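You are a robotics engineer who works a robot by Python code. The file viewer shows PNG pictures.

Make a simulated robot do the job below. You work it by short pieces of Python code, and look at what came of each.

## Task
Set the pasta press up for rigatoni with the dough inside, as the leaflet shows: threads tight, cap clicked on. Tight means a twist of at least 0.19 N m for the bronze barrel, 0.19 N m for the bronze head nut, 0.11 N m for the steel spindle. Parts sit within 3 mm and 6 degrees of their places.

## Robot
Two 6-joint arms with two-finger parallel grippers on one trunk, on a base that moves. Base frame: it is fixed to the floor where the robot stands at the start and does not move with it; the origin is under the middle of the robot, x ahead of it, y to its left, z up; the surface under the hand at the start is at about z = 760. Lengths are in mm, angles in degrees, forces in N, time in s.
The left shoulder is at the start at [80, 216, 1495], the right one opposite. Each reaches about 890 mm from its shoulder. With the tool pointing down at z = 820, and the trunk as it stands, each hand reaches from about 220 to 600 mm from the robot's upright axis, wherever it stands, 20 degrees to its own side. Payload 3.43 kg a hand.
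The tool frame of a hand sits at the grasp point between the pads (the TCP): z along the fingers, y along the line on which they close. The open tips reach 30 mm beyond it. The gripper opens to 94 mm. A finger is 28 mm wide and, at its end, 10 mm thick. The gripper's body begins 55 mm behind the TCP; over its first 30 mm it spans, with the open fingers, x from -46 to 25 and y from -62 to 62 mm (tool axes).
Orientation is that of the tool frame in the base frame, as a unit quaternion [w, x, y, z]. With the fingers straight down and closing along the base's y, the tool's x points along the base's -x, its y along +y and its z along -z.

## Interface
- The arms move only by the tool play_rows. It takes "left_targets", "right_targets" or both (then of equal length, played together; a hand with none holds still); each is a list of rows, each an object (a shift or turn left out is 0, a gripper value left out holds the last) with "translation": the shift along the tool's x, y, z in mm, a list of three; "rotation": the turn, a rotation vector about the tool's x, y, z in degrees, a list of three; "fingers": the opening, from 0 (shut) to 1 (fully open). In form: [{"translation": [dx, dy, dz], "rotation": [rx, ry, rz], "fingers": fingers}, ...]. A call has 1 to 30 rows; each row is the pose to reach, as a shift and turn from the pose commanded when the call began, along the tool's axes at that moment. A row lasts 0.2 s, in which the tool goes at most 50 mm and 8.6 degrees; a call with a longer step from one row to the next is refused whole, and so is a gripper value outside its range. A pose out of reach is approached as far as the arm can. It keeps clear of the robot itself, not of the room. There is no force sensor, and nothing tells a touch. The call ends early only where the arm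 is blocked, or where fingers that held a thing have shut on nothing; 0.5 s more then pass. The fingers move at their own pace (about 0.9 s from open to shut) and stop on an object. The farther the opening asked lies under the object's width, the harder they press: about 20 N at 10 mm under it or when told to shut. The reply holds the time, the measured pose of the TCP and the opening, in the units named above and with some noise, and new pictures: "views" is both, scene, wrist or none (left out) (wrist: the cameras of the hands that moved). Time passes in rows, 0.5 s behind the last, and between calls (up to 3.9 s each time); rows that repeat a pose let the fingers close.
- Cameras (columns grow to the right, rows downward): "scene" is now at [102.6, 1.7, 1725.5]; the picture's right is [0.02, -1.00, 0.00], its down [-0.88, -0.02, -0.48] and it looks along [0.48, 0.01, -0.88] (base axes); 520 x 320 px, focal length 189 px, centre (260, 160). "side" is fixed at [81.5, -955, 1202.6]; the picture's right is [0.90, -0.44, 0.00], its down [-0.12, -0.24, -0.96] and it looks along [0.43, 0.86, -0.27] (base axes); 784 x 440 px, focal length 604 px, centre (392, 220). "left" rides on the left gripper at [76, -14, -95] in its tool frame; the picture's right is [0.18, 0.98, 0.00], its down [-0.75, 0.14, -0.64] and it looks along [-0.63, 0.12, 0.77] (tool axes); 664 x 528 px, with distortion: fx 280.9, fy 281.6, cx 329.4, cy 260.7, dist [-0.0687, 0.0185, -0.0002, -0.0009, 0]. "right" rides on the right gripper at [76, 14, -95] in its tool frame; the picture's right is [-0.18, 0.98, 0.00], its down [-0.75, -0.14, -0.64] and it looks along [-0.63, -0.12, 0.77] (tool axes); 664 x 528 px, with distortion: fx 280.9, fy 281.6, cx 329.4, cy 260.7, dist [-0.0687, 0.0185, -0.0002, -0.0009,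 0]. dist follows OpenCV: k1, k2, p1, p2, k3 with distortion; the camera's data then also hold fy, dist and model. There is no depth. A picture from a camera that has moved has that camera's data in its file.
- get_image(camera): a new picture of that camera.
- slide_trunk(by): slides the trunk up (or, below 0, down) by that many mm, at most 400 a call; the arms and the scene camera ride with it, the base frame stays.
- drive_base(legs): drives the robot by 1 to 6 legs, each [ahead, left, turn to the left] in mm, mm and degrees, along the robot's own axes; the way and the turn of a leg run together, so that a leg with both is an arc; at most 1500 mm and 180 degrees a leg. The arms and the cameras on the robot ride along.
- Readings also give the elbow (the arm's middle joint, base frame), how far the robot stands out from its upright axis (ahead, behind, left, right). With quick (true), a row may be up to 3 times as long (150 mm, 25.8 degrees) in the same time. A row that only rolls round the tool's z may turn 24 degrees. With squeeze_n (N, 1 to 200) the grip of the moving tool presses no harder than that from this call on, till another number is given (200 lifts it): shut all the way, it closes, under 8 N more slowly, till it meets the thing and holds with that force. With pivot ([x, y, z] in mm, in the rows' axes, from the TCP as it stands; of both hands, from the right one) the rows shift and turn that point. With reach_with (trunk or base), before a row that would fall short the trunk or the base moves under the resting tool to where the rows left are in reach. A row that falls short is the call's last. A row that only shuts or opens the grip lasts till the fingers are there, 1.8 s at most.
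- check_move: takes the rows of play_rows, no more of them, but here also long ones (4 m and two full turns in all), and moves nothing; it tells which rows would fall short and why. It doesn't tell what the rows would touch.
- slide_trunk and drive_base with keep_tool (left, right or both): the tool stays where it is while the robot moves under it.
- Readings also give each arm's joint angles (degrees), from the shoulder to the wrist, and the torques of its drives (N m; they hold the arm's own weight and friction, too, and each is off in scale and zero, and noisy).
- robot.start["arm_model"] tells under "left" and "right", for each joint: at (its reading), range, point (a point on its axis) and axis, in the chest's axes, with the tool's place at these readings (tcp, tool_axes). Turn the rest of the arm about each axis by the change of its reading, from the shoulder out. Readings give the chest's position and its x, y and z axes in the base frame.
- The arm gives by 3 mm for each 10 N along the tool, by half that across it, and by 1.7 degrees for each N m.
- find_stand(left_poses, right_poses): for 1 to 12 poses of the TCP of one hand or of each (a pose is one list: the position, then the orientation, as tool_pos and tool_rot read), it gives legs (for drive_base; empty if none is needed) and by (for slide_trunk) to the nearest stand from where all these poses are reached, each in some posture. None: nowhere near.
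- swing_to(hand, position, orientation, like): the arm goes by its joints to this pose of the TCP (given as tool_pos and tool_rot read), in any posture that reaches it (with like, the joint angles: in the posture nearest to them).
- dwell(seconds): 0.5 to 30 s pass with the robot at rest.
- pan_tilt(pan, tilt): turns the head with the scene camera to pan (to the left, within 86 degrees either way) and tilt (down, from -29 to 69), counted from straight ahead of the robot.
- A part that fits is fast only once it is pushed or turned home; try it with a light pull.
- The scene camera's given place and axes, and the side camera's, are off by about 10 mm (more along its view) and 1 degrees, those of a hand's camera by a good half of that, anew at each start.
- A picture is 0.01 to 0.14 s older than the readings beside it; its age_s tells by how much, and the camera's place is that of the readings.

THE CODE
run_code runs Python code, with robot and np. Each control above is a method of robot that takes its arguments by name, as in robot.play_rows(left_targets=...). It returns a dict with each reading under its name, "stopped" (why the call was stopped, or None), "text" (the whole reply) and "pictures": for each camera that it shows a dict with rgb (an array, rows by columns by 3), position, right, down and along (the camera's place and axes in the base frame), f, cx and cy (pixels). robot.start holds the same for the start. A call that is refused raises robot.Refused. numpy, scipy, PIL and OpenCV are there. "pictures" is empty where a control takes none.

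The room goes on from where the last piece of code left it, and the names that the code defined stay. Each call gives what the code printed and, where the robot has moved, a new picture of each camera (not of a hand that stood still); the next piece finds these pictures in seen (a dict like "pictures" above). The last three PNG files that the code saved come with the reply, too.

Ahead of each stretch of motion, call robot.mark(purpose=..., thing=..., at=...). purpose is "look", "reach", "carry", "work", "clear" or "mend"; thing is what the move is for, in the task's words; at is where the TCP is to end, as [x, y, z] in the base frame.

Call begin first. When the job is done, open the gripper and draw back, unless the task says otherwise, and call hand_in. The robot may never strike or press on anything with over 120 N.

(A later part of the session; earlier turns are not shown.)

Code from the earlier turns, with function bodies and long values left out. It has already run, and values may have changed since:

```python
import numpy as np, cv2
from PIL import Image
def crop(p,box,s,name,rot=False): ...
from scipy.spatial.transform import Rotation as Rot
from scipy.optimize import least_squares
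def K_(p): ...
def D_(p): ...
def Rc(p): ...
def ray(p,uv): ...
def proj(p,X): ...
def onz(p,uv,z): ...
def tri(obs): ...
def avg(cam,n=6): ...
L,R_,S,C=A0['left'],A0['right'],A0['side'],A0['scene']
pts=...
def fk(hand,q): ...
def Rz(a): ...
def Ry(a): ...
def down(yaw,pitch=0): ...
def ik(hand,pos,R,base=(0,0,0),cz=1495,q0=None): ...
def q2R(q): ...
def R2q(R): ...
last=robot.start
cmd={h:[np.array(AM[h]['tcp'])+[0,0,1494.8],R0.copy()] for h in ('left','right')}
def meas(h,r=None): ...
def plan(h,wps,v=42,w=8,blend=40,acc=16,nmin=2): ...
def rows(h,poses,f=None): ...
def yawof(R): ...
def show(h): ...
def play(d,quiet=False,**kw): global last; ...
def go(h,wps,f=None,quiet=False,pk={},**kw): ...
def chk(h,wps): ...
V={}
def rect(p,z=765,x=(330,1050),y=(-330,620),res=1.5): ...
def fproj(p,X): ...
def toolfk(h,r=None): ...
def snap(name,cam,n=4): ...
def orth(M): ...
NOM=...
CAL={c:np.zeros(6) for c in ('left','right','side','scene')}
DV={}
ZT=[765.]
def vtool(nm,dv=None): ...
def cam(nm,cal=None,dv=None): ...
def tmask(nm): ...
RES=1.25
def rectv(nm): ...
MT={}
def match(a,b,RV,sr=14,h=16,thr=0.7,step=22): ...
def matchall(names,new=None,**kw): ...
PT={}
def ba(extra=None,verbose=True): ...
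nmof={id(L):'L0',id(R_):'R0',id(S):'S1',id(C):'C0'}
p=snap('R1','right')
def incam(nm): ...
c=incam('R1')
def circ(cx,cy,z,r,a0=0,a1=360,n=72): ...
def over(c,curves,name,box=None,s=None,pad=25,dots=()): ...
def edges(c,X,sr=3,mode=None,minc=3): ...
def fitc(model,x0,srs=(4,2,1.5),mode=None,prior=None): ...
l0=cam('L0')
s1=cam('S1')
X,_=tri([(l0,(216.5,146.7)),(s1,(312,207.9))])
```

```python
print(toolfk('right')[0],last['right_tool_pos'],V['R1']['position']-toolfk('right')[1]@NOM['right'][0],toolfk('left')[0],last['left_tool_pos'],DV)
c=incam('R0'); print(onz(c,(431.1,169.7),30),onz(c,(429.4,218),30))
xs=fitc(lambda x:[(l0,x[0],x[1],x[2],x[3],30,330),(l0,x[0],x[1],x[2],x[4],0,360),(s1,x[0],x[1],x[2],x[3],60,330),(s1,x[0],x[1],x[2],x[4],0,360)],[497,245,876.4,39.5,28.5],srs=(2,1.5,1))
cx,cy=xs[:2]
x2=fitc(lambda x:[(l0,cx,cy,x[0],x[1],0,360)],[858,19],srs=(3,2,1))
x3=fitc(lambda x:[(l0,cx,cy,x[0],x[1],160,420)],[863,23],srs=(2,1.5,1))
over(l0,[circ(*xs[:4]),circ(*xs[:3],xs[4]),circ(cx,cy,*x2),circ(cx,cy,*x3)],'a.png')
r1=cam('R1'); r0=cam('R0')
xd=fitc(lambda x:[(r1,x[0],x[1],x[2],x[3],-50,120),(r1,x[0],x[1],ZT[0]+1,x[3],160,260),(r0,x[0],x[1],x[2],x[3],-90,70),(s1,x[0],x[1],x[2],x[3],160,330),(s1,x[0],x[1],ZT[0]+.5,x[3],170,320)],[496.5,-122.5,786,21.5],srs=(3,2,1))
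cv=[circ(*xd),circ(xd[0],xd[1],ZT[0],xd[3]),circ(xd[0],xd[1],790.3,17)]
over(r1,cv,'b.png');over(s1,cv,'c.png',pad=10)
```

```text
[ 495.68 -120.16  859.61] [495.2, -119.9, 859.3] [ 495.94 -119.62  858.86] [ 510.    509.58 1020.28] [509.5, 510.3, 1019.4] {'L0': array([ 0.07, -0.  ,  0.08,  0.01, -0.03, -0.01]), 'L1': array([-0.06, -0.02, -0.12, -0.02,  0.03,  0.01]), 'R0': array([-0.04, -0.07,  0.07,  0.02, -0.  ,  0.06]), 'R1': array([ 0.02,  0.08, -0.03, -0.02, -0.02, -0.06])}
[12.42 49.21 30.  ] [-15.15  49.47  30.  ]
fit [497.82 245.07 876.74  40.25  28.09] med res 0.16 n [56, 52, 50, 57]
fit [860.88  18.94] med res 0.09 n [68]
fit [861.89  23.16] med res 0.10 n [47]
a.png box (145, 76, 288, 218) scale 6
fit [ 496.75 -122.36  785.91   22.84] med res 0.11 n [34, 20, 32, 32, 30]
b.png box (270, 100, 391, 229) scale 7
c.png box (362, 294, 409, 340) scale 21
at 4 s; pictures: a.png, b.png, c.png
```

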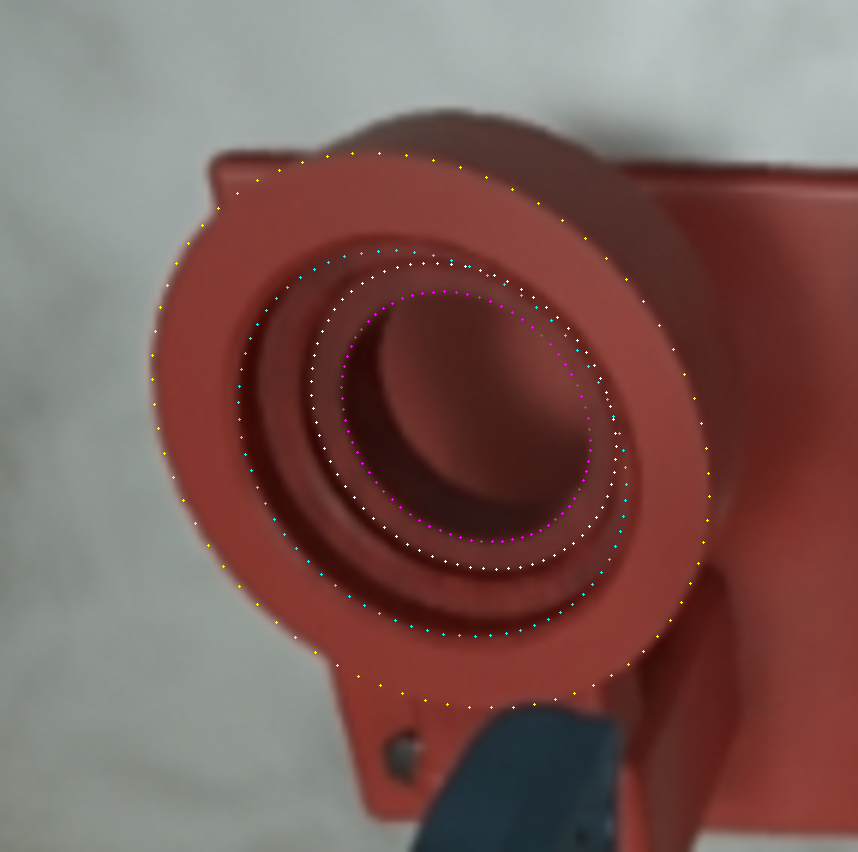

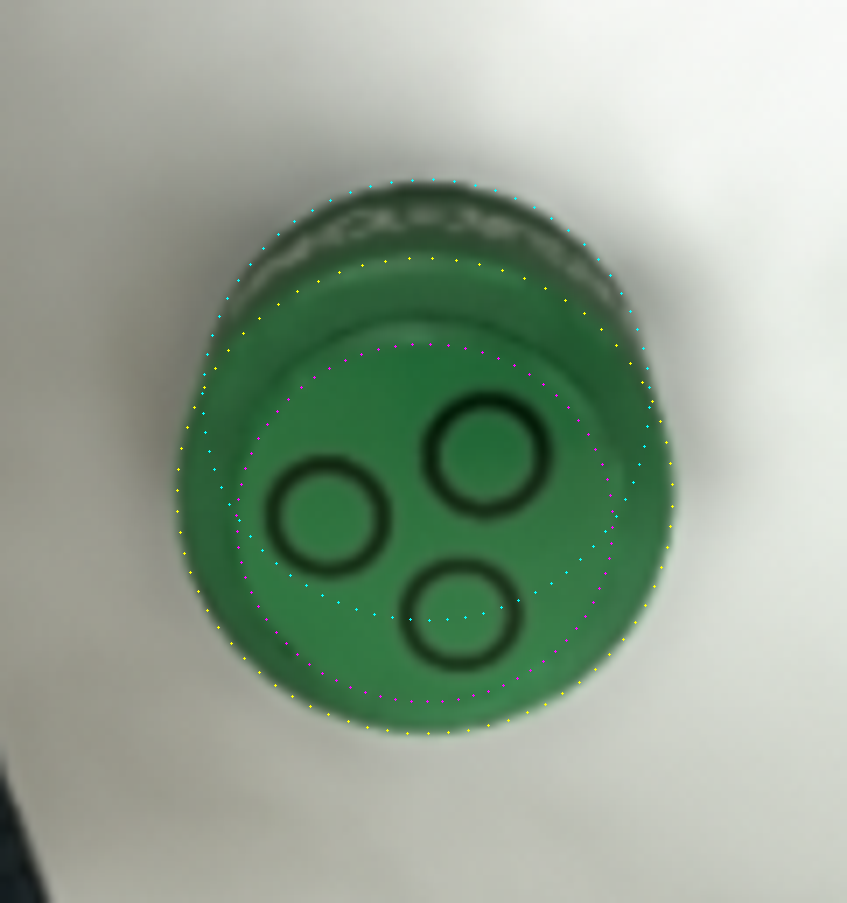

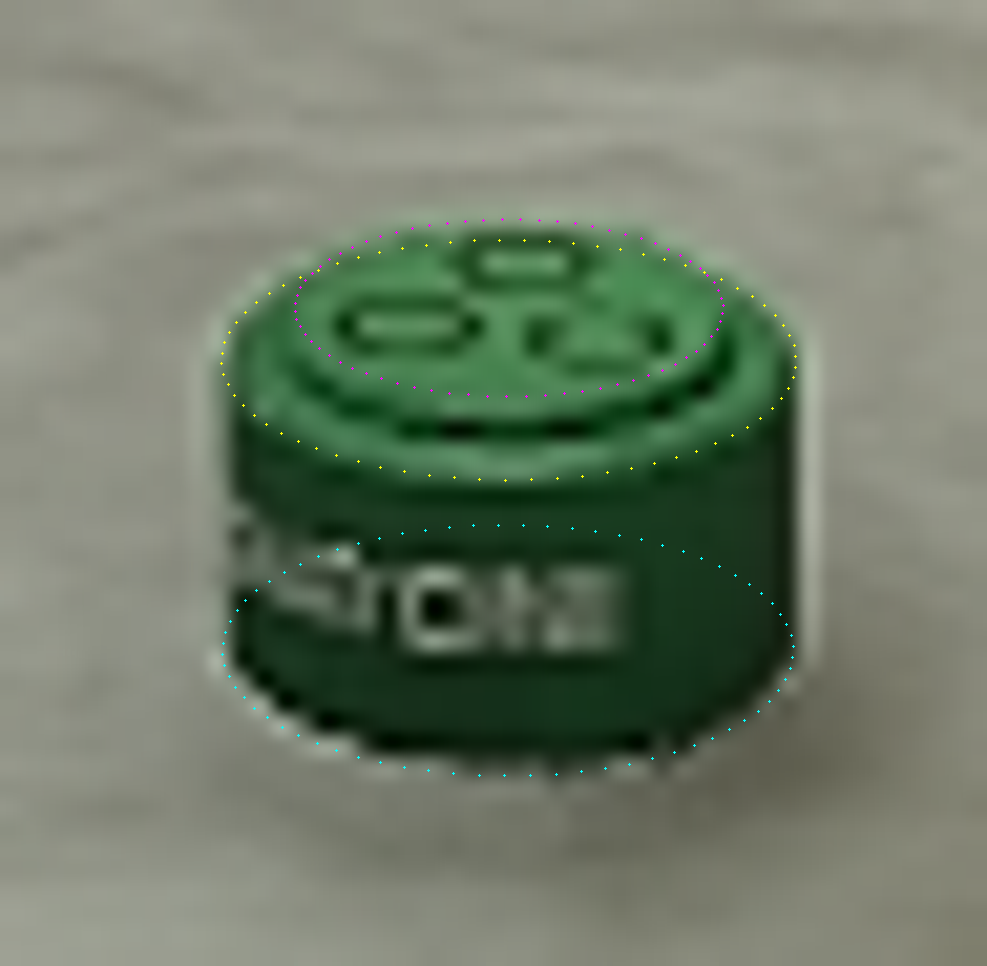

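```python
def tipcurves(h,r,zs=(30,)):
    t,R=toolfk(h,r); w=r[h+'_gripper_width']/2; o=[]
    for z in zs:
        k=[]
        for sg in (-1,1):
            cs=np.array([[14,sg*w,z],[-14,sg*w,z],[-14,sg*(w+10),z],[14,sg*(w+10),z],[14,sg*w,z]])
            k+= [a+(b-a)*np.linspace(0,1,8)[:,None] for a,b in zip(cs[:-1],cs[1:])]
        o.append(np.concatenate(k)@R.T+t)
    return o
over('S2',tipcurves('right',V['S2']['r']),'a.png',pad=14)
over('S0',tipcurves('right',V['S0']['r'])+tipcurves('left',V['S0']['r']),'b.png',pad=10)
over('R1',tipcurves('right',V['R1']['r'],(30,27)),'c.png',pad=14)
```

```text
a.png box (343, 266, 426, 306) scale 12
b.png box (265, 132, 389, 207) scale 8
c.png box (232, 154, 433, 257) scale 4
at 4 s; pictures: a.png, b.png, c.png
```

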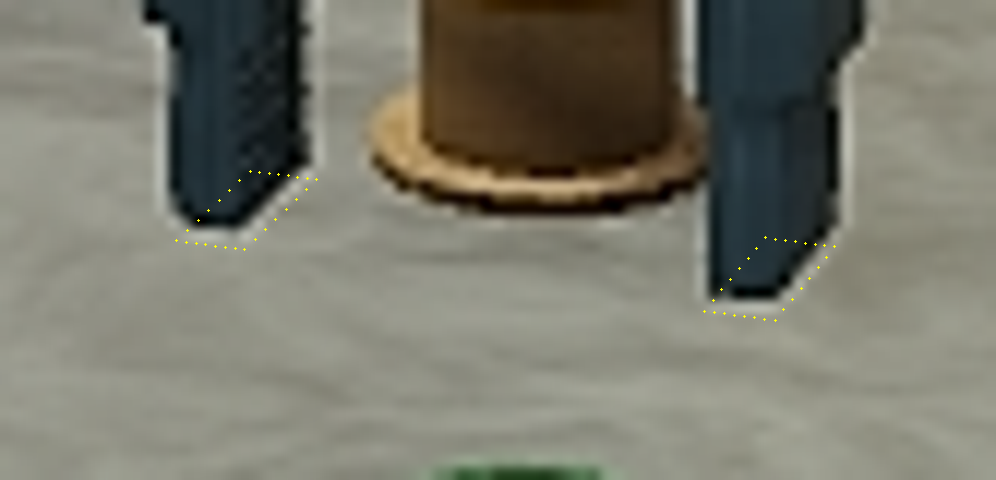

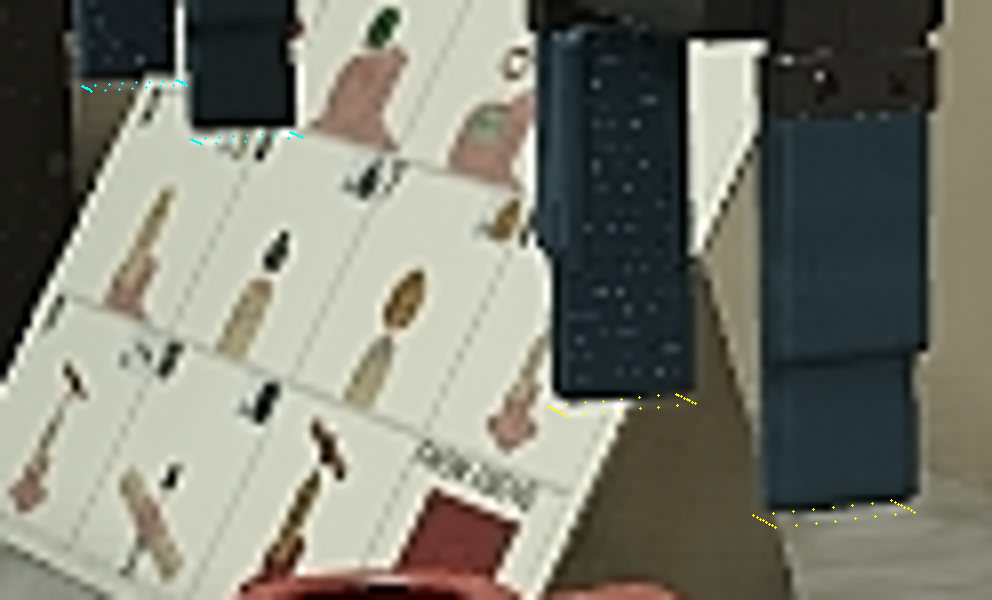

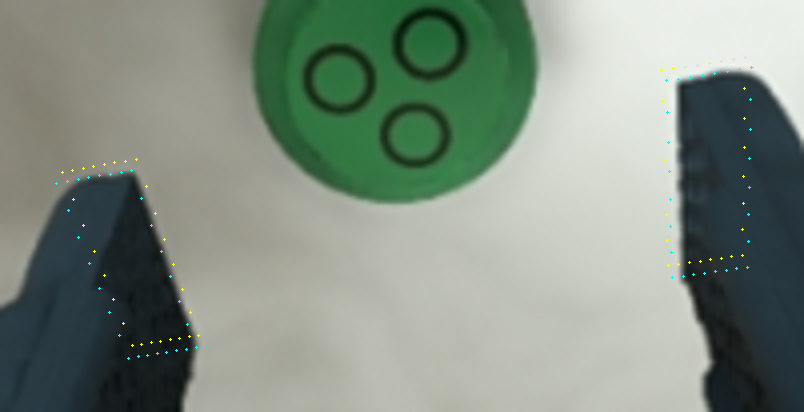

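```python
TIP=27.
FING={'right':[((265.25,197.5),(281,240),(401.75,174.75),(402.75,223.75))],'left':[]}
def fing_extra(cal,zt,cm):
    o=[]
    for h,Ls in FING.items():
        c=dict(V['R0' if h=='right' else 'L0']); c['position']=NOM[h][0]+cal[h][:3]; c['right'],c['down'],c['along']=(NOM[h][1]@Rot.from_rotvec(np.radians(cal[h][3:])).as_matrix()).T
        for k in Ls: o+=list(onz(c,np.array(k),TIP)[:,:2].mean(0)/[.4,.25])
    return np.array(o)
ba(fing_extra,False)
r1=cam('R1'); r0=cam('R0'); s1=cam('S1')
xd=fitc(lambda x:[(r1,x[0],x[1],x[2],x[3],-50,120),(r1,x[0],x[1],ZT[0]+1,x[3],160,260),(r0,x[0],x[1],x[2],x[3],-90,70),(s1,x[0],x[1],x[2],x[3],160,330),(s1,x[0],x[1],ZT[0]+.5,x[3],170,320)],xd,srs=(2,1))
def show(h):
    p,R=toolfk(h)
    print(h,'t',last['clock'],'fk',p,'err',p-cmd[h][0],'read-fk',meas(h)[0]-p,'rot err',np.degrees(Rot.from_matrix(R@cmd[h][1].T).as_rotvec()),'yaw %.1f'%yawof(R),'w',last[h+'_gripper_width'],'\n   q',last[h+'_joint angles'],'tq',last[h+'_joint torques'],'chest',last['chest position'],last['stopped'] or '')
def here(h): return (cmd[h][0].copy(),cmd[h][1].copy())
def reach_grip(h,wps,f0,f1=0,pk={},**kw):
    ps=plan(h,wps,**pk); return play({h:(ps+[ps[-1]],[f0]*len(ps)+[f1])},**kw)
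gz=ZT[0]+18.5+TIP
reach_grip('right',[((xd[0]-.5,xd[1]+.1,gz+.3),down(45))],66)
p=snap('R2','right'); snap('S3','side')
```

```text
left [ 5.12 -2.59 -1.09  0.45 -0.1  -0.09] +- [1.22 1.34 0.98 0.11 0.1  0.12]
right [-2.65 -3.77 -5.13 -0.46 -0.09 -0.45] +- [0.6  0.37 0.98 0.08 0.11 0.11]
side [ 7.04 -4.85 -1.74 -0.3   0.35 -0.25] +- [2.58 1.39 2.68 0.05 0.15 0.05]
scene [-5.15 -0.03 13.41 -0.42 -0.28  0.04] +- [6.09 6.9  6.31 0.37 0.34 0.27]
zt 760.6035820928419 1.0348918627953518
fit [ 496.94 -122.96  785.87   22.84] med res 0.12 n [34, 20, 32, 31, 30]
right t 6.2 fk [ 497.43 -123.29  806.12] err [ 0.99 -0.43 -0.28] read-fk [ 0.47 -0.01 -1.32] rot err [ 0.07  0.11 -0.13] yaw 44.9 w 0.0 
   q [-12.5, 17.7, 0.0, 51.0, 0.1, -68.8, -32.4] tq [0.85, 13.48, -0.05, 6.77, -0.12, -0.1, -0.02] chest [0.4, -0.4, 1494.8]
at 6 s; pictures: scene, right, side
```

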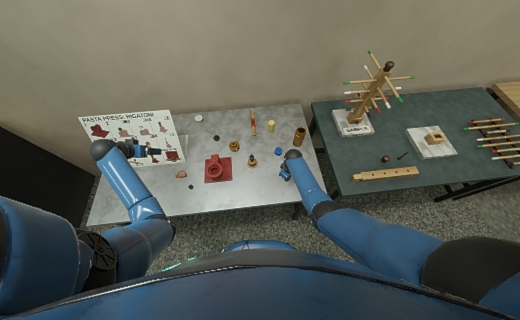

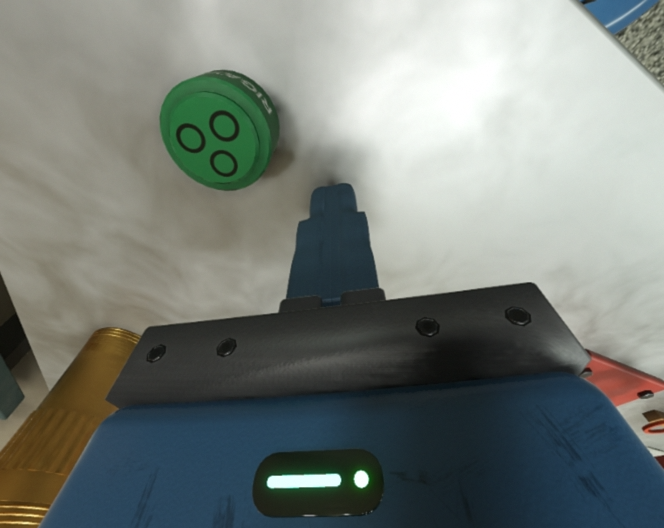

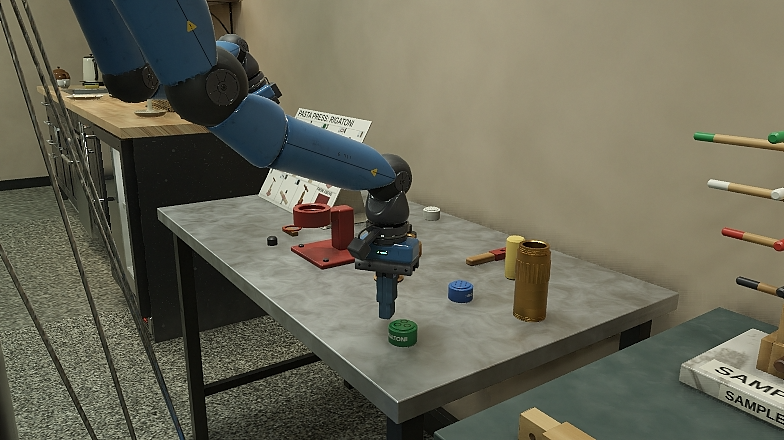

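```python
print(last['text'])
r2=cam('R2'); s3=cam('S3')
X,e=tri([(r2,(212.7,142.3)),(s3,(402.7,326))]); print(X,e)
t,R=vtool('R2'); print(R.T@(X-t))
print(onz(r2,np.array([(224,126),(190.5,138),(223.5,163)]),790.3))
crop(r2,(140,50,420,330),4,'a.png'); crop(s3,(350,230,440,355),9,'b.png')
im=V['R1']['rgb'].astype(float); im=(255*(im/255)**.5).astype(np.uint8)
crop(im,(170,160,520,340),4,'c.png')
```

```text
clock: 6.2
left_tool_pos: [509.6, 510.3, 1019.3]
left_tool_rot: [0.257, 0.0, 0.966, 0.003]
left_gripper_width: 93.9
left_joint angles: [41.8, 14.0, 0.0, 90.9, 19.3, -82.0, -40.5]
left_joint torques: [0.37, 12.72, 0.28, 6.79, 0.47, 0.46, -0.03]
left_elbow: [170.4, 298.4, 1151.4]
right_tool_pos: [497.9, -123.3, 804.8]
right_tool_rot: [-0.001, -0.382, 0.924, 0.002]
right_gripper_width: 0.0
right_joint angles: [-12.5, 17.7, 0.0, 51.0, 0.1, -68.8, -32.4]
right_joint torques: [0.85, 13.48, -0.05, 6.77, -0.12, -0.1, -0.02]
right_elbow: [219.5, -186.3, 1159.6]
right joints allow a turn about the tool's z of: [200.0, -140.0]
trunk travel left (down, up): [-826.0, 14.0]
robot x, y, heading: [0.3, -4.1, -0.1]
stands out: [549.0, 332.0, 572.0, 304.0]
chest position: [0.4, -0.4, 1494.8]
chest axes: [[1.0, 0.0, -0.0003], [0.0, 1.0, -0.0001], [0.0003, 0.0001, 1.0]]
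head pan, tilt: [1.3, 61.4]
[ 495.32 -187.13  787.17] [array([ 1.3, -1.5]), array([ 0.5, -0.3])]
[ 46.52 -43.79  18.88]
[[ 486.14 -185.34  790.3 ]
 [ 498.07 -195.07  790.3 ]
 [ 500.45 -179.9   790.3 ]]
at 6 s; pictures: a.png, b.png, c.png
```

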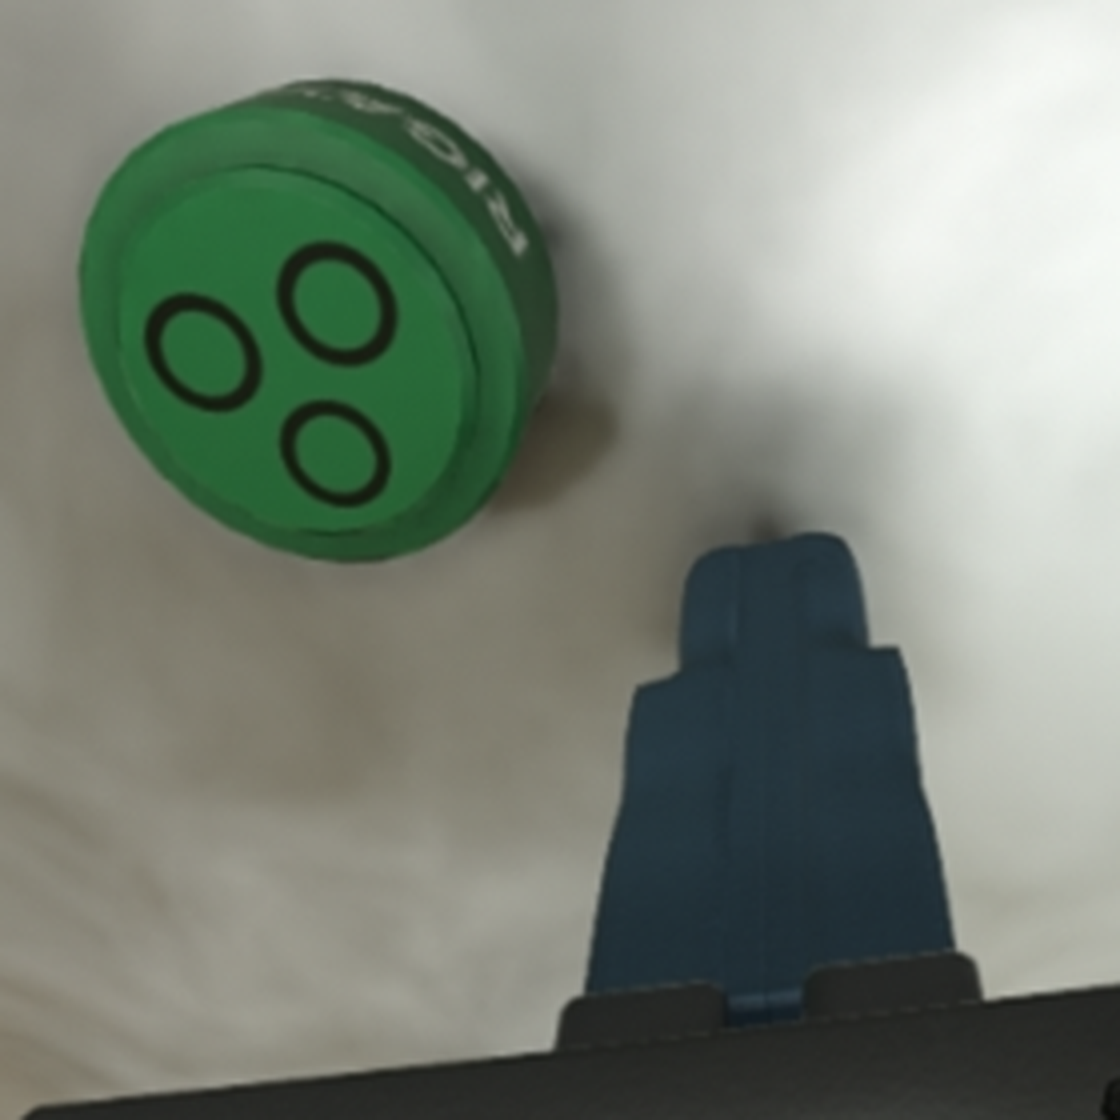

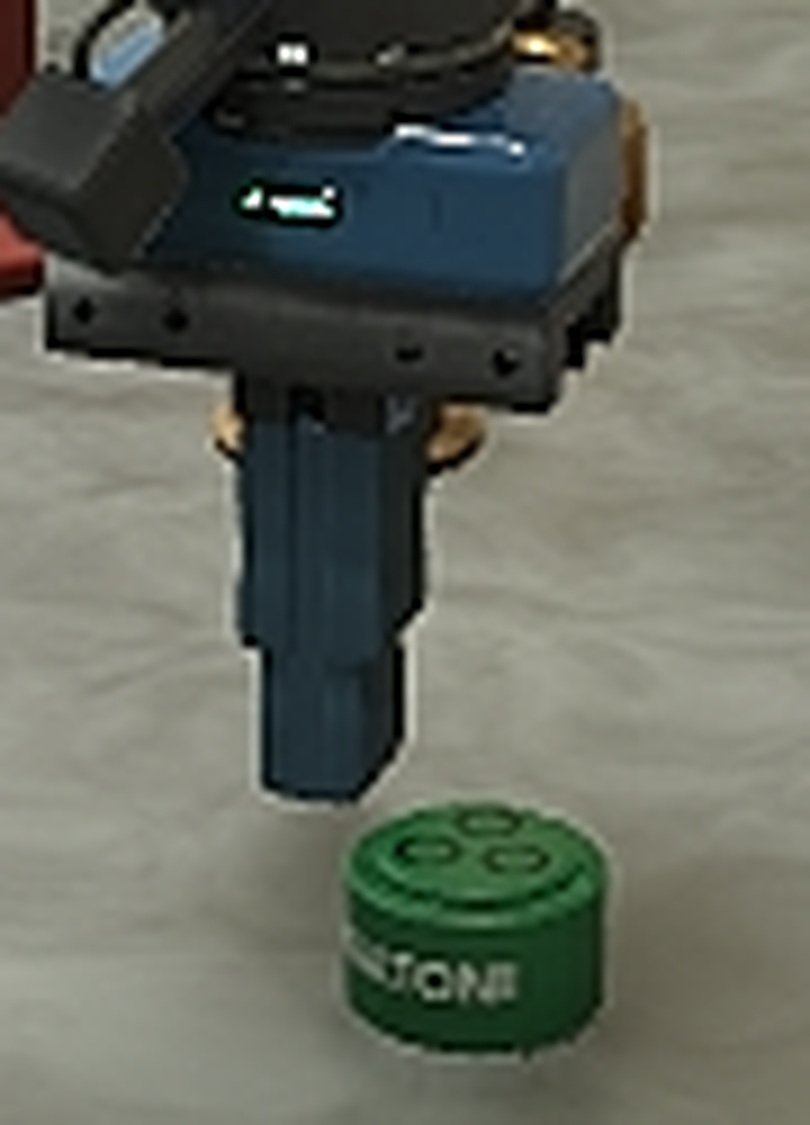

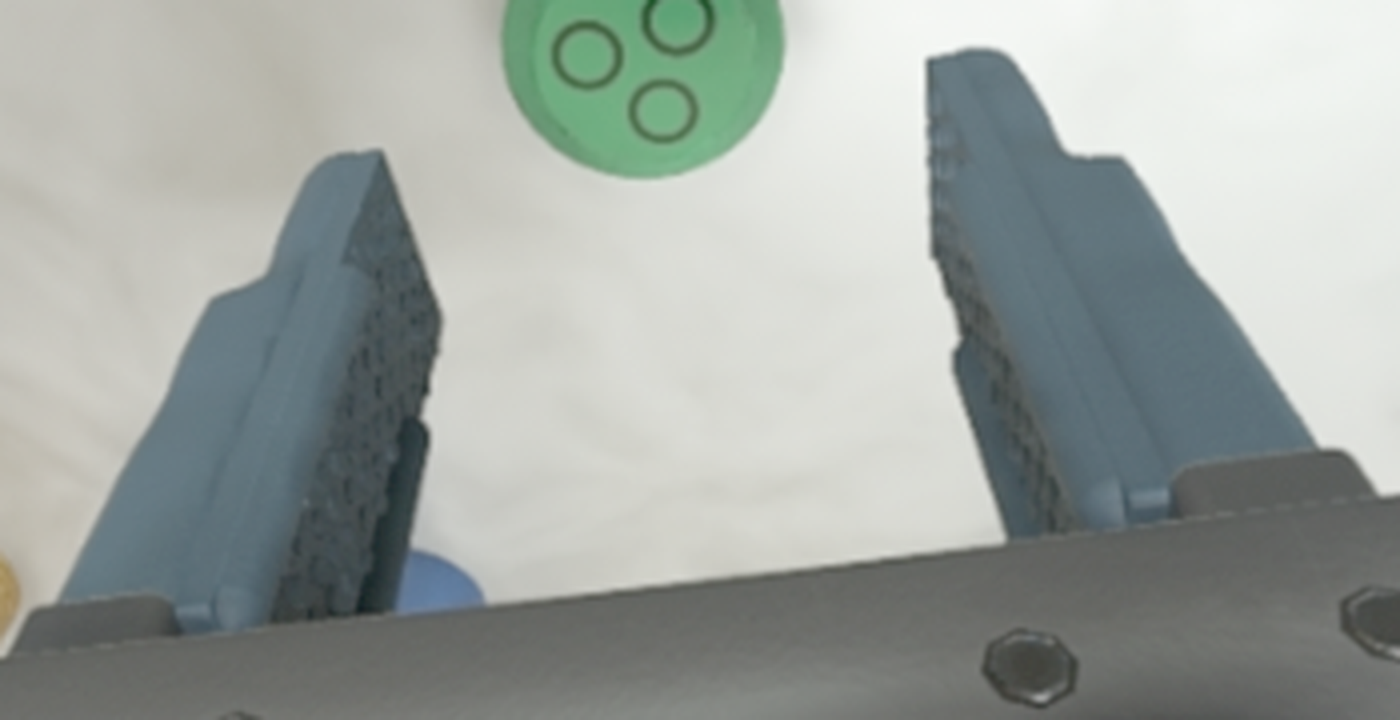

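```python
NAMES=['L0','L1','R0','S1','R1','R2']
matchall(NAMES,new=['R2'],sr=4); ba(fing_extra,False)
r2=cam('R2'); s3=cam('S3')
xd=fitc(lambda x:[(r2,x[0],x[1],x[2],x[3],-110,50),(r2,x[0],x[1],ZT[0]+1,x[3],110,190),(s3,x[0],x[1],x[2],x[3],160,330),(s3,x[0],x[1],ZT[0]+.5,x[3],170,320)],[495,-186.8,786,22.8],srs=(3,2,1))
robot.mark(purpose='mend',thing='green rigatoni die',at=[495,-187,800])
off=toolfk('right')[0]-cmd['right'][0]; print(off)
cmd['right'][0]=cmd['right'][0]+np.array([.8,-.3,-.3])
p0=cmd['right'][0]; gz=ZT[0]+13+TIP
ps=plan('right',[(p0+[0,0,34],down(45)),((xd[0],xd[1],840),down(45)),((xd[0],xd[1],gz),down(45))],v=22,blend=12,acc=10)
play({'right':(ps,[0]+[64]*(len(ps)-1))})
p=snap('R3','right'); snap('S4','side')
cv=[circ(*xd),circ(xd[0],xd[1],ZT[0],xd[3])]+tipcurves('right',last,(27,))
over('R3',cv,'a.png'); over('S4',cv,'b.png',pad=12)
```

```text
L0 R2 3 [-0.71  1.46  0.91] | R0 R2 24 [ 0.12 -0.43  0.89] | S1 R2 18 [ 0.05 -0.64  0.91] | R1 R2 27 [ 0.01 -0.53  0.89] | 

left [ 5.03 -3.01 -0.7   0.45 -0.12 -0.07] +- [1.19 1.19 0.95 0.11 0.1  0.12]
right [-3.11 -3.96 -4.66 -0.4  -0.06 -0.43] +- [0.55 0.35 0.92 0.07 0.11 0.11]
side [ 6.68 -4.62 -0.52 -0.3   0.37 -0.24] +- [2.54 1.32 2.29 0.05 0.15 0.05]
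scene [-5.18 -0.05 14.31 -0.43 -0.27  0.06] +- [6.08 6.9  6.27 0.37 0.34 0.27]
zt 760.5598320686627 0.9438577125843116
fit [ 495.61 -186.05  785.35   23.03] med res 0.19 n [32, 16, 30, 30]
[ 0.99 -0.43 -0.28]
right t 8.4 fk [ 496.12 -186.04  800.82] err [0.5  0.01 0.26] read-fk [-0.22  0.34 -1.12] rot err [ 0.1  -0.11 -0.03] yaw 45.0 w 64.3 
   q [-4.1, 15.9, 0.0, 52.6, 0.1, -68.4, -40.9] tq [0.79, 12.39, -0.07, 6.71, -0.13, -0.16, 0.01] chest [0.2, -0.5, 1494.8] 
a.png box (224, 130, 444, 283) scale 4
b.png box (363, 308, 443, 359) scale 12
at 8 s; pictures: scene, right, side, a.png, b.png
```

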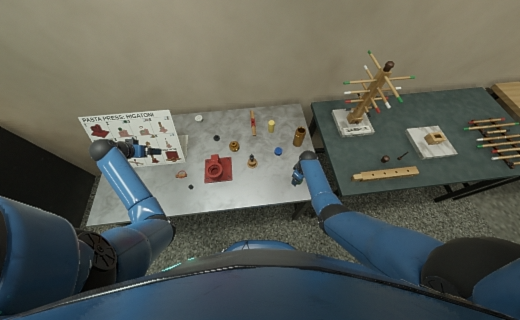

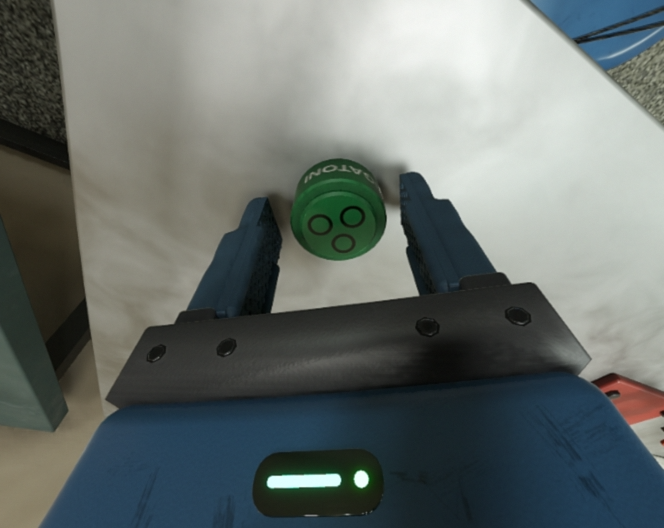

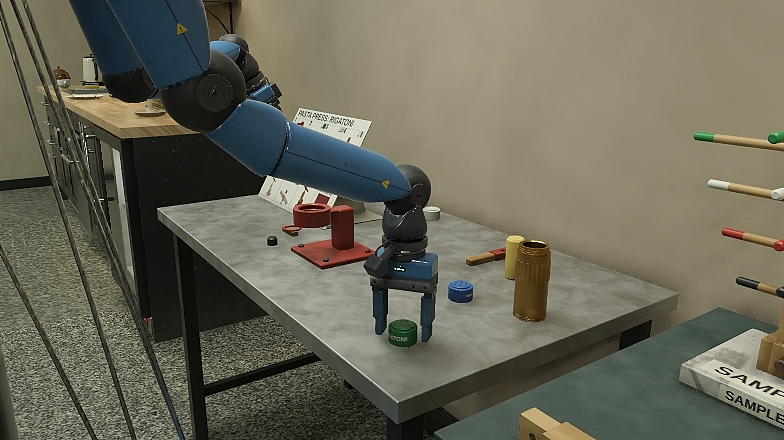

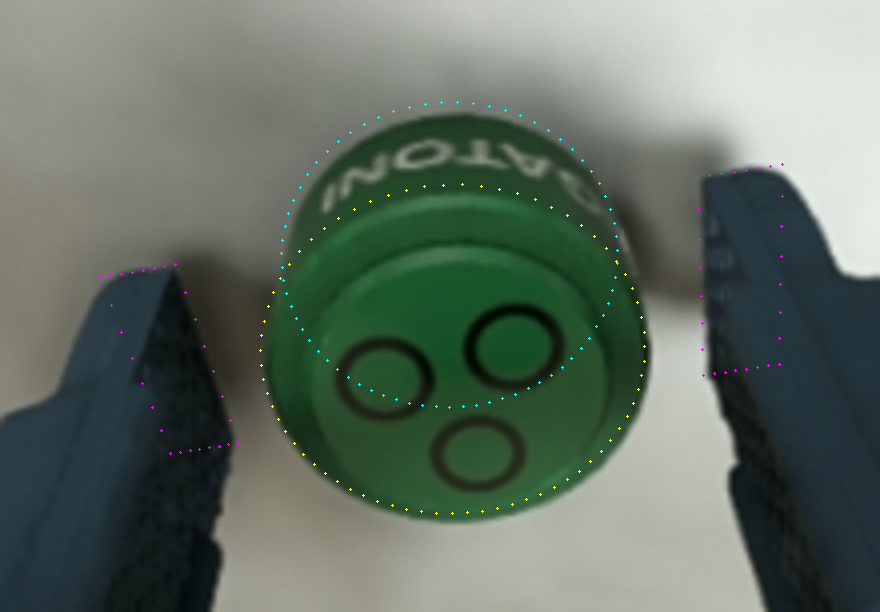

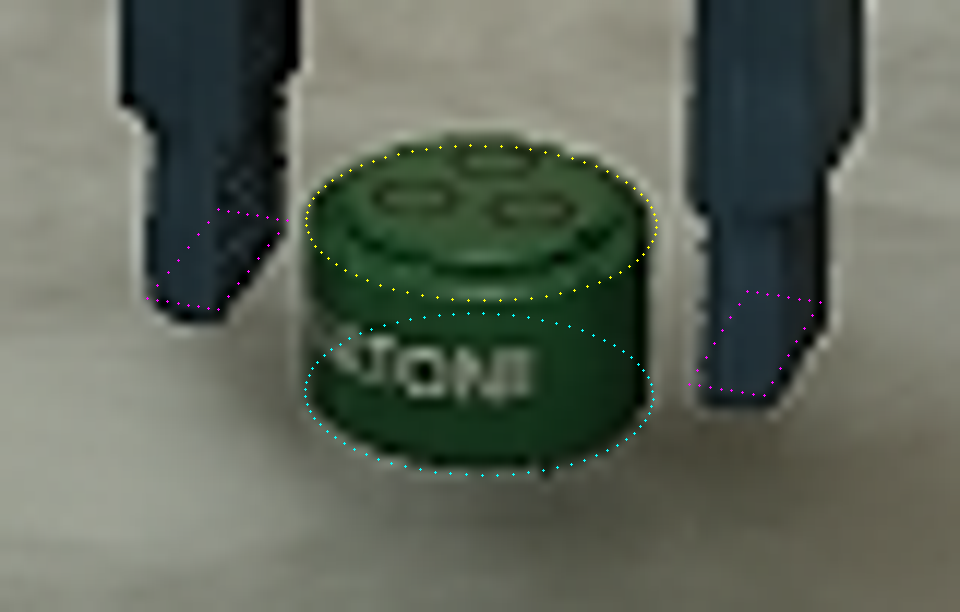

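```python
def campose(p):
    h=p['cam']; R=orth(Rc(p))@NOM[h][1].T; return p['position']-R@NOM[h][0],R
def cmp(nm):
    p=V[nm]; h=p['cam']; t,R=toolfk(h,p['r']); tc,Rcc=campose(p); tm,Rm=meas(h,p['r'])
    print(nm,'read',tm-t,np.degrees(Rot.from_matrix(Rm@R.T).as_rotvec()),'cam',tc-t,np.degrees(Rot.from_matrix(Rcc@R.T).as_rotvec()),'cmd',p['cmd'][0]-t,np.degrees(Rot.from_matrix(p['cmd'][1]@R.T).as_rotvec()),'DV',DV.get(nm))
for nm in ('L0','L1','R0','R1','R2','R3'): cmp(nm)
q=dict(seen['right']); q['cam']='right'; print(campose(q)[0]-toolfk('right')[0])
q=robot.get_image(camera='right')['pictures']['right']; q['cam']='right'; print(campose(q)[0]-toolfk('right')[0],q['age_s'])
g=lambda im:cv2.cvtColor(im,cv2.COLOR_RGB2GRAY).astype(np.float32)[140:280,285:395]
print(cv2.phaseCorrelate(g(V['R3']['rgb']),g(q['rgb'])))
over('S3',tipcurves('right',V['S3']['r'],(27,)),'b.png',pad=12)
```

```text
L0 read [ 0.58  0.98 -0.08] [-0.01 -0.01  0.  ] cam [-0.03 -0.53 -0.53] [-0.07 -0.06 -0.01] cmd [-0.12  0.58  0.32] [-0.01 -0.01  0.  ] DV [ 0.11  0.03  0.08  0.01 -0.03 -0.01]
L1 read [-0.59  0.94 -0.08] [-0.01 -0.01  0.02] cam [ 0.2  -1.24 -0.  ] [-0.02 -0.    0.04] cmd [-1.09 -0.26 -0.78] [-0.2  -0.1  -0.15] DV [-0.09 -0.05 -0.14 -0.02  0.03  0.  ]
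R0 read [-0.68  0.78 -1.45] [-0.    0.01  0.  ] cam [-0.05  0.81 -1.09] [-0.05  0.05  0.01] cmd [-0.18  0.48  0.05] [-0.    0.01  0.  ] DV [ 0.07 -0.09  0.09  0.02 -0.02  0.06]
R1 read [-0.48  0.26 -0.31] [ 0.05  0.03 -0.01] cam [-0.03  0.62 -0.91] [-0.01  0.14  0.08] cmd [-0.68  0.16  0.39] [ 0.24 -0.14  0.07] DV [-0.39 -0.11  0.2  -0.02 -0.03 -0.05]
R2 read [ 0.47 -0.01 -1.32] [0.1  0.08 0.05] cam [-0.51  1.19 -1.52] [ 0.01  0.02 -0.04] cmd [-0.99  0.43  0.28] [-0.07 -0.11  0.13] DV [ 0.28  0.22 -0.23 -0.    0.03 -0.  ]
R3 read [-0.22  0.34 -1.12] [-0.06  0.   -0.05] cam [ 0.05 -0.19  0.16] [ 0.02  0.12 -0.04] cmd [-0.5  -0.01 -0.26] [-0.1   0.11  0.03] DV None
[ 0.05 -0.19  0.16]
[ 0.05 -0.19  0.16] 0.131
((0.019573353710136132, 0.006014955962612589), 0.9961115428694972)
b.png box (366, 298, 406, 330) scale 25
at 8 s; pictures: b.png
```

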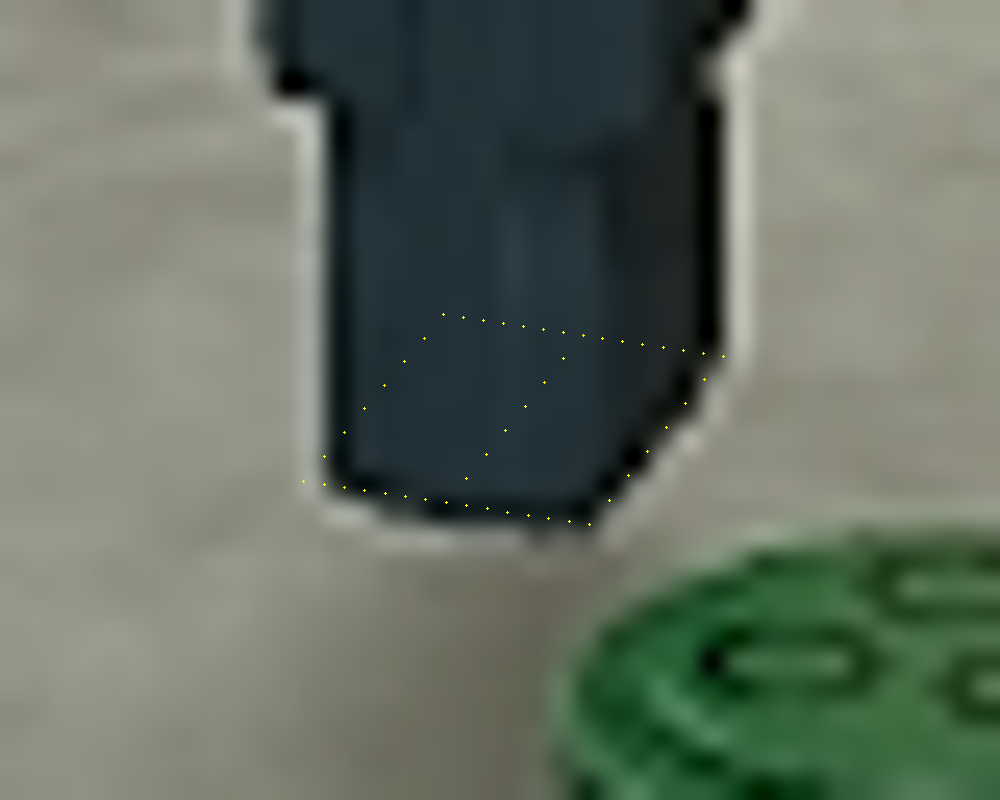

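```python
play({'right':([here('right')],0)},squeeze_n=6)
p=snap('R4','right')
crop(p,(230,130,450,300),5,'a.png')
```

```text
right t 10.4 fk [ 495.2  -186.07  800.55] err [-0.41 -0.02 -0.01] read-fk [ 0.3   0.77 -0.55] rot err [ 0.09 -0.   -0.13] yaw 44.9 w 45.4 
   q [-4.1, 15.8, 0.0, 52.7, 0.1, -68.5, -40.8] tq [1.04, 11.81, -0.06, 5.96, -0.08, -0.27, -0.03] chest [0.3, -0.4, 1494.8]
at 10 s; pictures: scene, right, side, a.png
```

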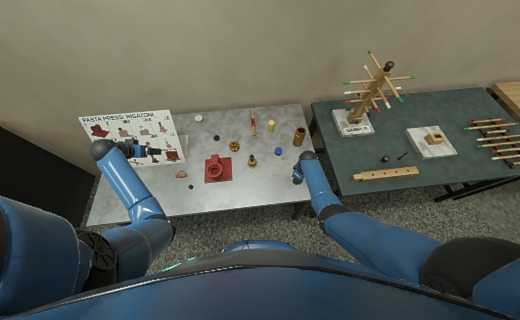

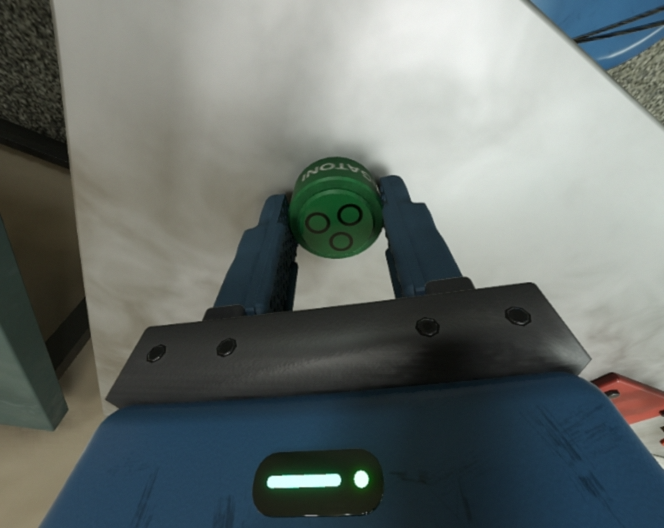

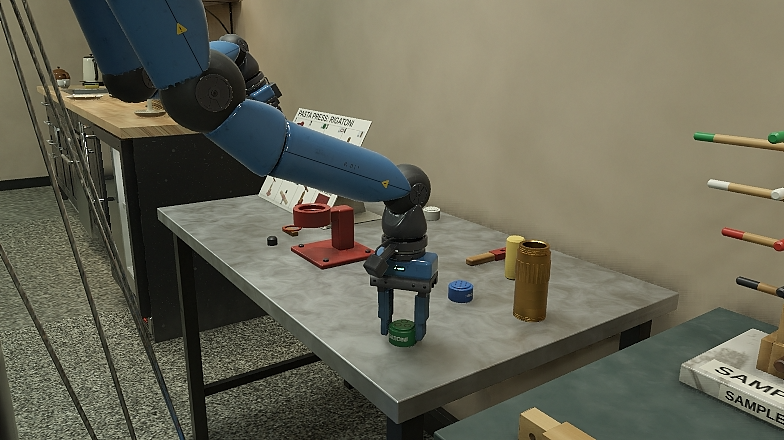

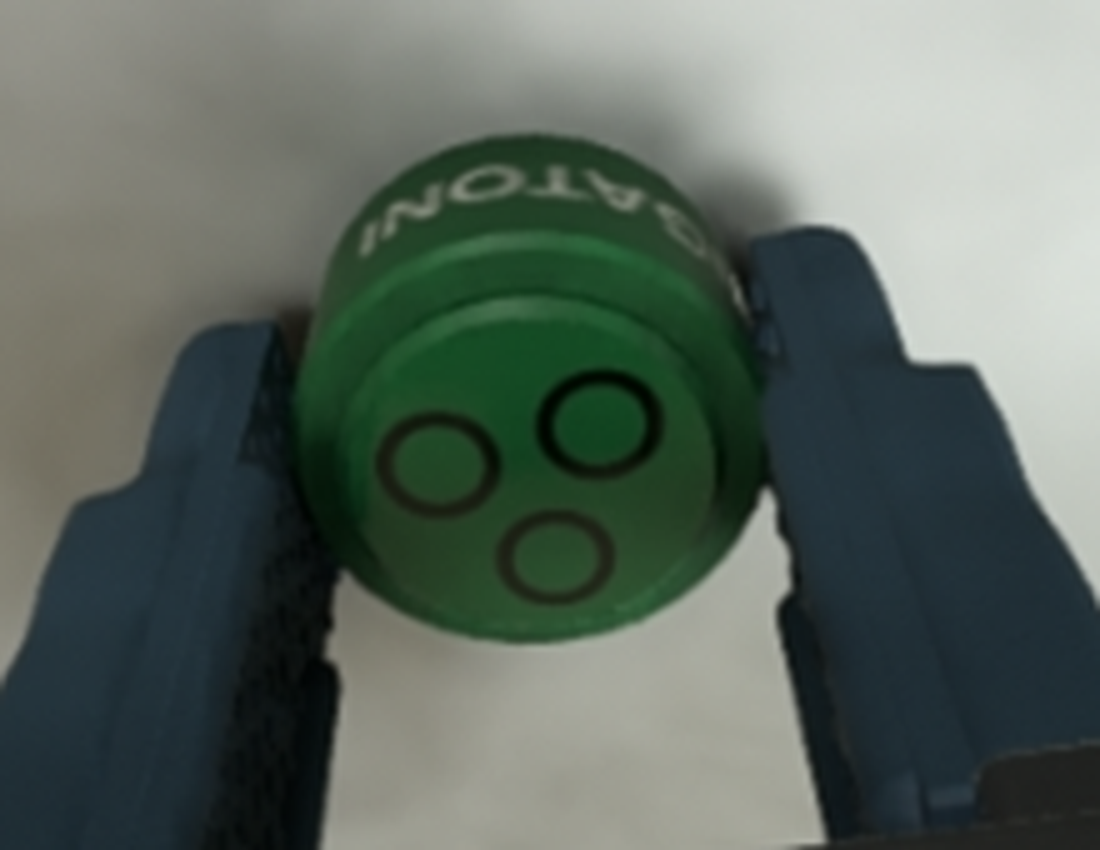

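```python
print('block',onz(cam('L0'),np.array([(385.5,161),(432,163.5)]),772))
BIAS={'right':np.array([-.15,.45,-.9]),'left':np.array([0,.2,-.3])}
def toolfk(h,r=None):
    r=r or last
    pp,RR,_=fk(h,r[h+'_joint angles']); ca=np.array(r['chest axes']).T
    return ca@pp+r['chest position']+BIAS[h],orth(ca@RR)
def vtool(nm,dv=None):
    p=V[nm]
    if 'T2' not in p:
        h=p['cam']; a=toolfk(h,p['r']); b=meas(h,p['r']); c=campose(p)
        p['T2']=((a[0]+b[0]+c[0])/3,orth(a[1]+b[1]+c[1]))
    t,R=p['T2']; dv=DV.get(nm,np.zeros(6)) if dv is None else dv
    return t+dv[:3],Rot.from_rotvec(np.radians(dv[3:])).as_matrix()@R
cmd['right'][0]=cmd['right'][0]+BIAS['right']
for a in (('right',(498,245,905),down(55)),('right',(498,245,1110),down(55)),('left',(512,445,792),down(-82)),('left',(498,245,940),down(-50)),('right',(723,-192,865),down(0))): print(ik(*a,base=(160,0,0)))
wr=[(cmd['right'][0]+[0,0,110],down(45)),((338,245,950),down(55))]; wl=[((352,445,880),down(-82))]
chk('right',wr); chk('left',wl)
robot.mark(purpose='carry',thing='green rigatoni die',at=[498,245,906])
play({'right':(plan('right',wr,blend=55),None),'left':(plan('left',wl),64)})
```

```text
block [[512.11 419.13 772.  ]
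 [503.38 478.76 772.  ]]
(np.True_, array([-61.,  32.,   0.,  47.,   0., -79.,   6.]), np.float64(0.0), array([ 349.,  -21., 1208.]))
(np.False_, array([ -61.,   33.,    0.,   83.,    0., -116.,    6.]), np.float64(0.0), array([ 350.,  -18., 1210.]))
(np.True_, array([  40.,    5.,    0.,   66.,   -0.,  -71., -122.]), np.float64(0.0), array([ 292.,  260., 1137.]))
(np.True_, array([  7., -15.,   0., 114.,   0., -98., -57.]), np.float64(0.0), array([ 180.,  209., 1136.]))
(np.True_, array([ -3.,  24.,   0.,  52.,  -0., -76.,   3.]), np.float64(0.0), array([ 423., -207., 1181.]))
right hand would fall short: row 2 (row 2: the arm would meet the robot's body; short by 45.0 mm and 1.0 degrees; no clear posture reaches the last pose from here; it does with the base 0.0 mm ahead and 100.0 to the left; it does with the tool turned by [9.0, 12.0, 0.0] degrees about the base axes; with reach_with the robot looks for a place from which the rows are in reach)
every row is in reach
right t 13.7 fk [352.64 204.17 946.38] err [ 14.64 -40.83  -3.62] read-fk [-0.04  1.03 -0.58] rot err [ 0.1  -0.05 -1.  ] yaw 54.0 w 45.4 
   q [-57.0, 24.1, 0.0, 67.7, 0.0, -91.7, 3.0] tq [1.42, 15.93, -0.12, 7.89, 0.0, 0.0, -0.05] chest [0.4, -0.6, 1494.8] 
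left t 13.7 fk [352.66 444.71 880.09] err [ 0.66 -0.29  0.09] read-fk [0.34 0.39 0.01] rot err [-0.14 -0.12  0.11] yaw -81.9 w 64.1 
   q [40.2, 0.5, 0.0, 87.6, 0.2, -88.1, -122.1] tq [0.36, 8.13, 0.19, 6.4, 0.15, -0.03, 0.01] chest [0.4, -0.6, 1494.8]
at 14 s; pictures: scene, right, left, side
```

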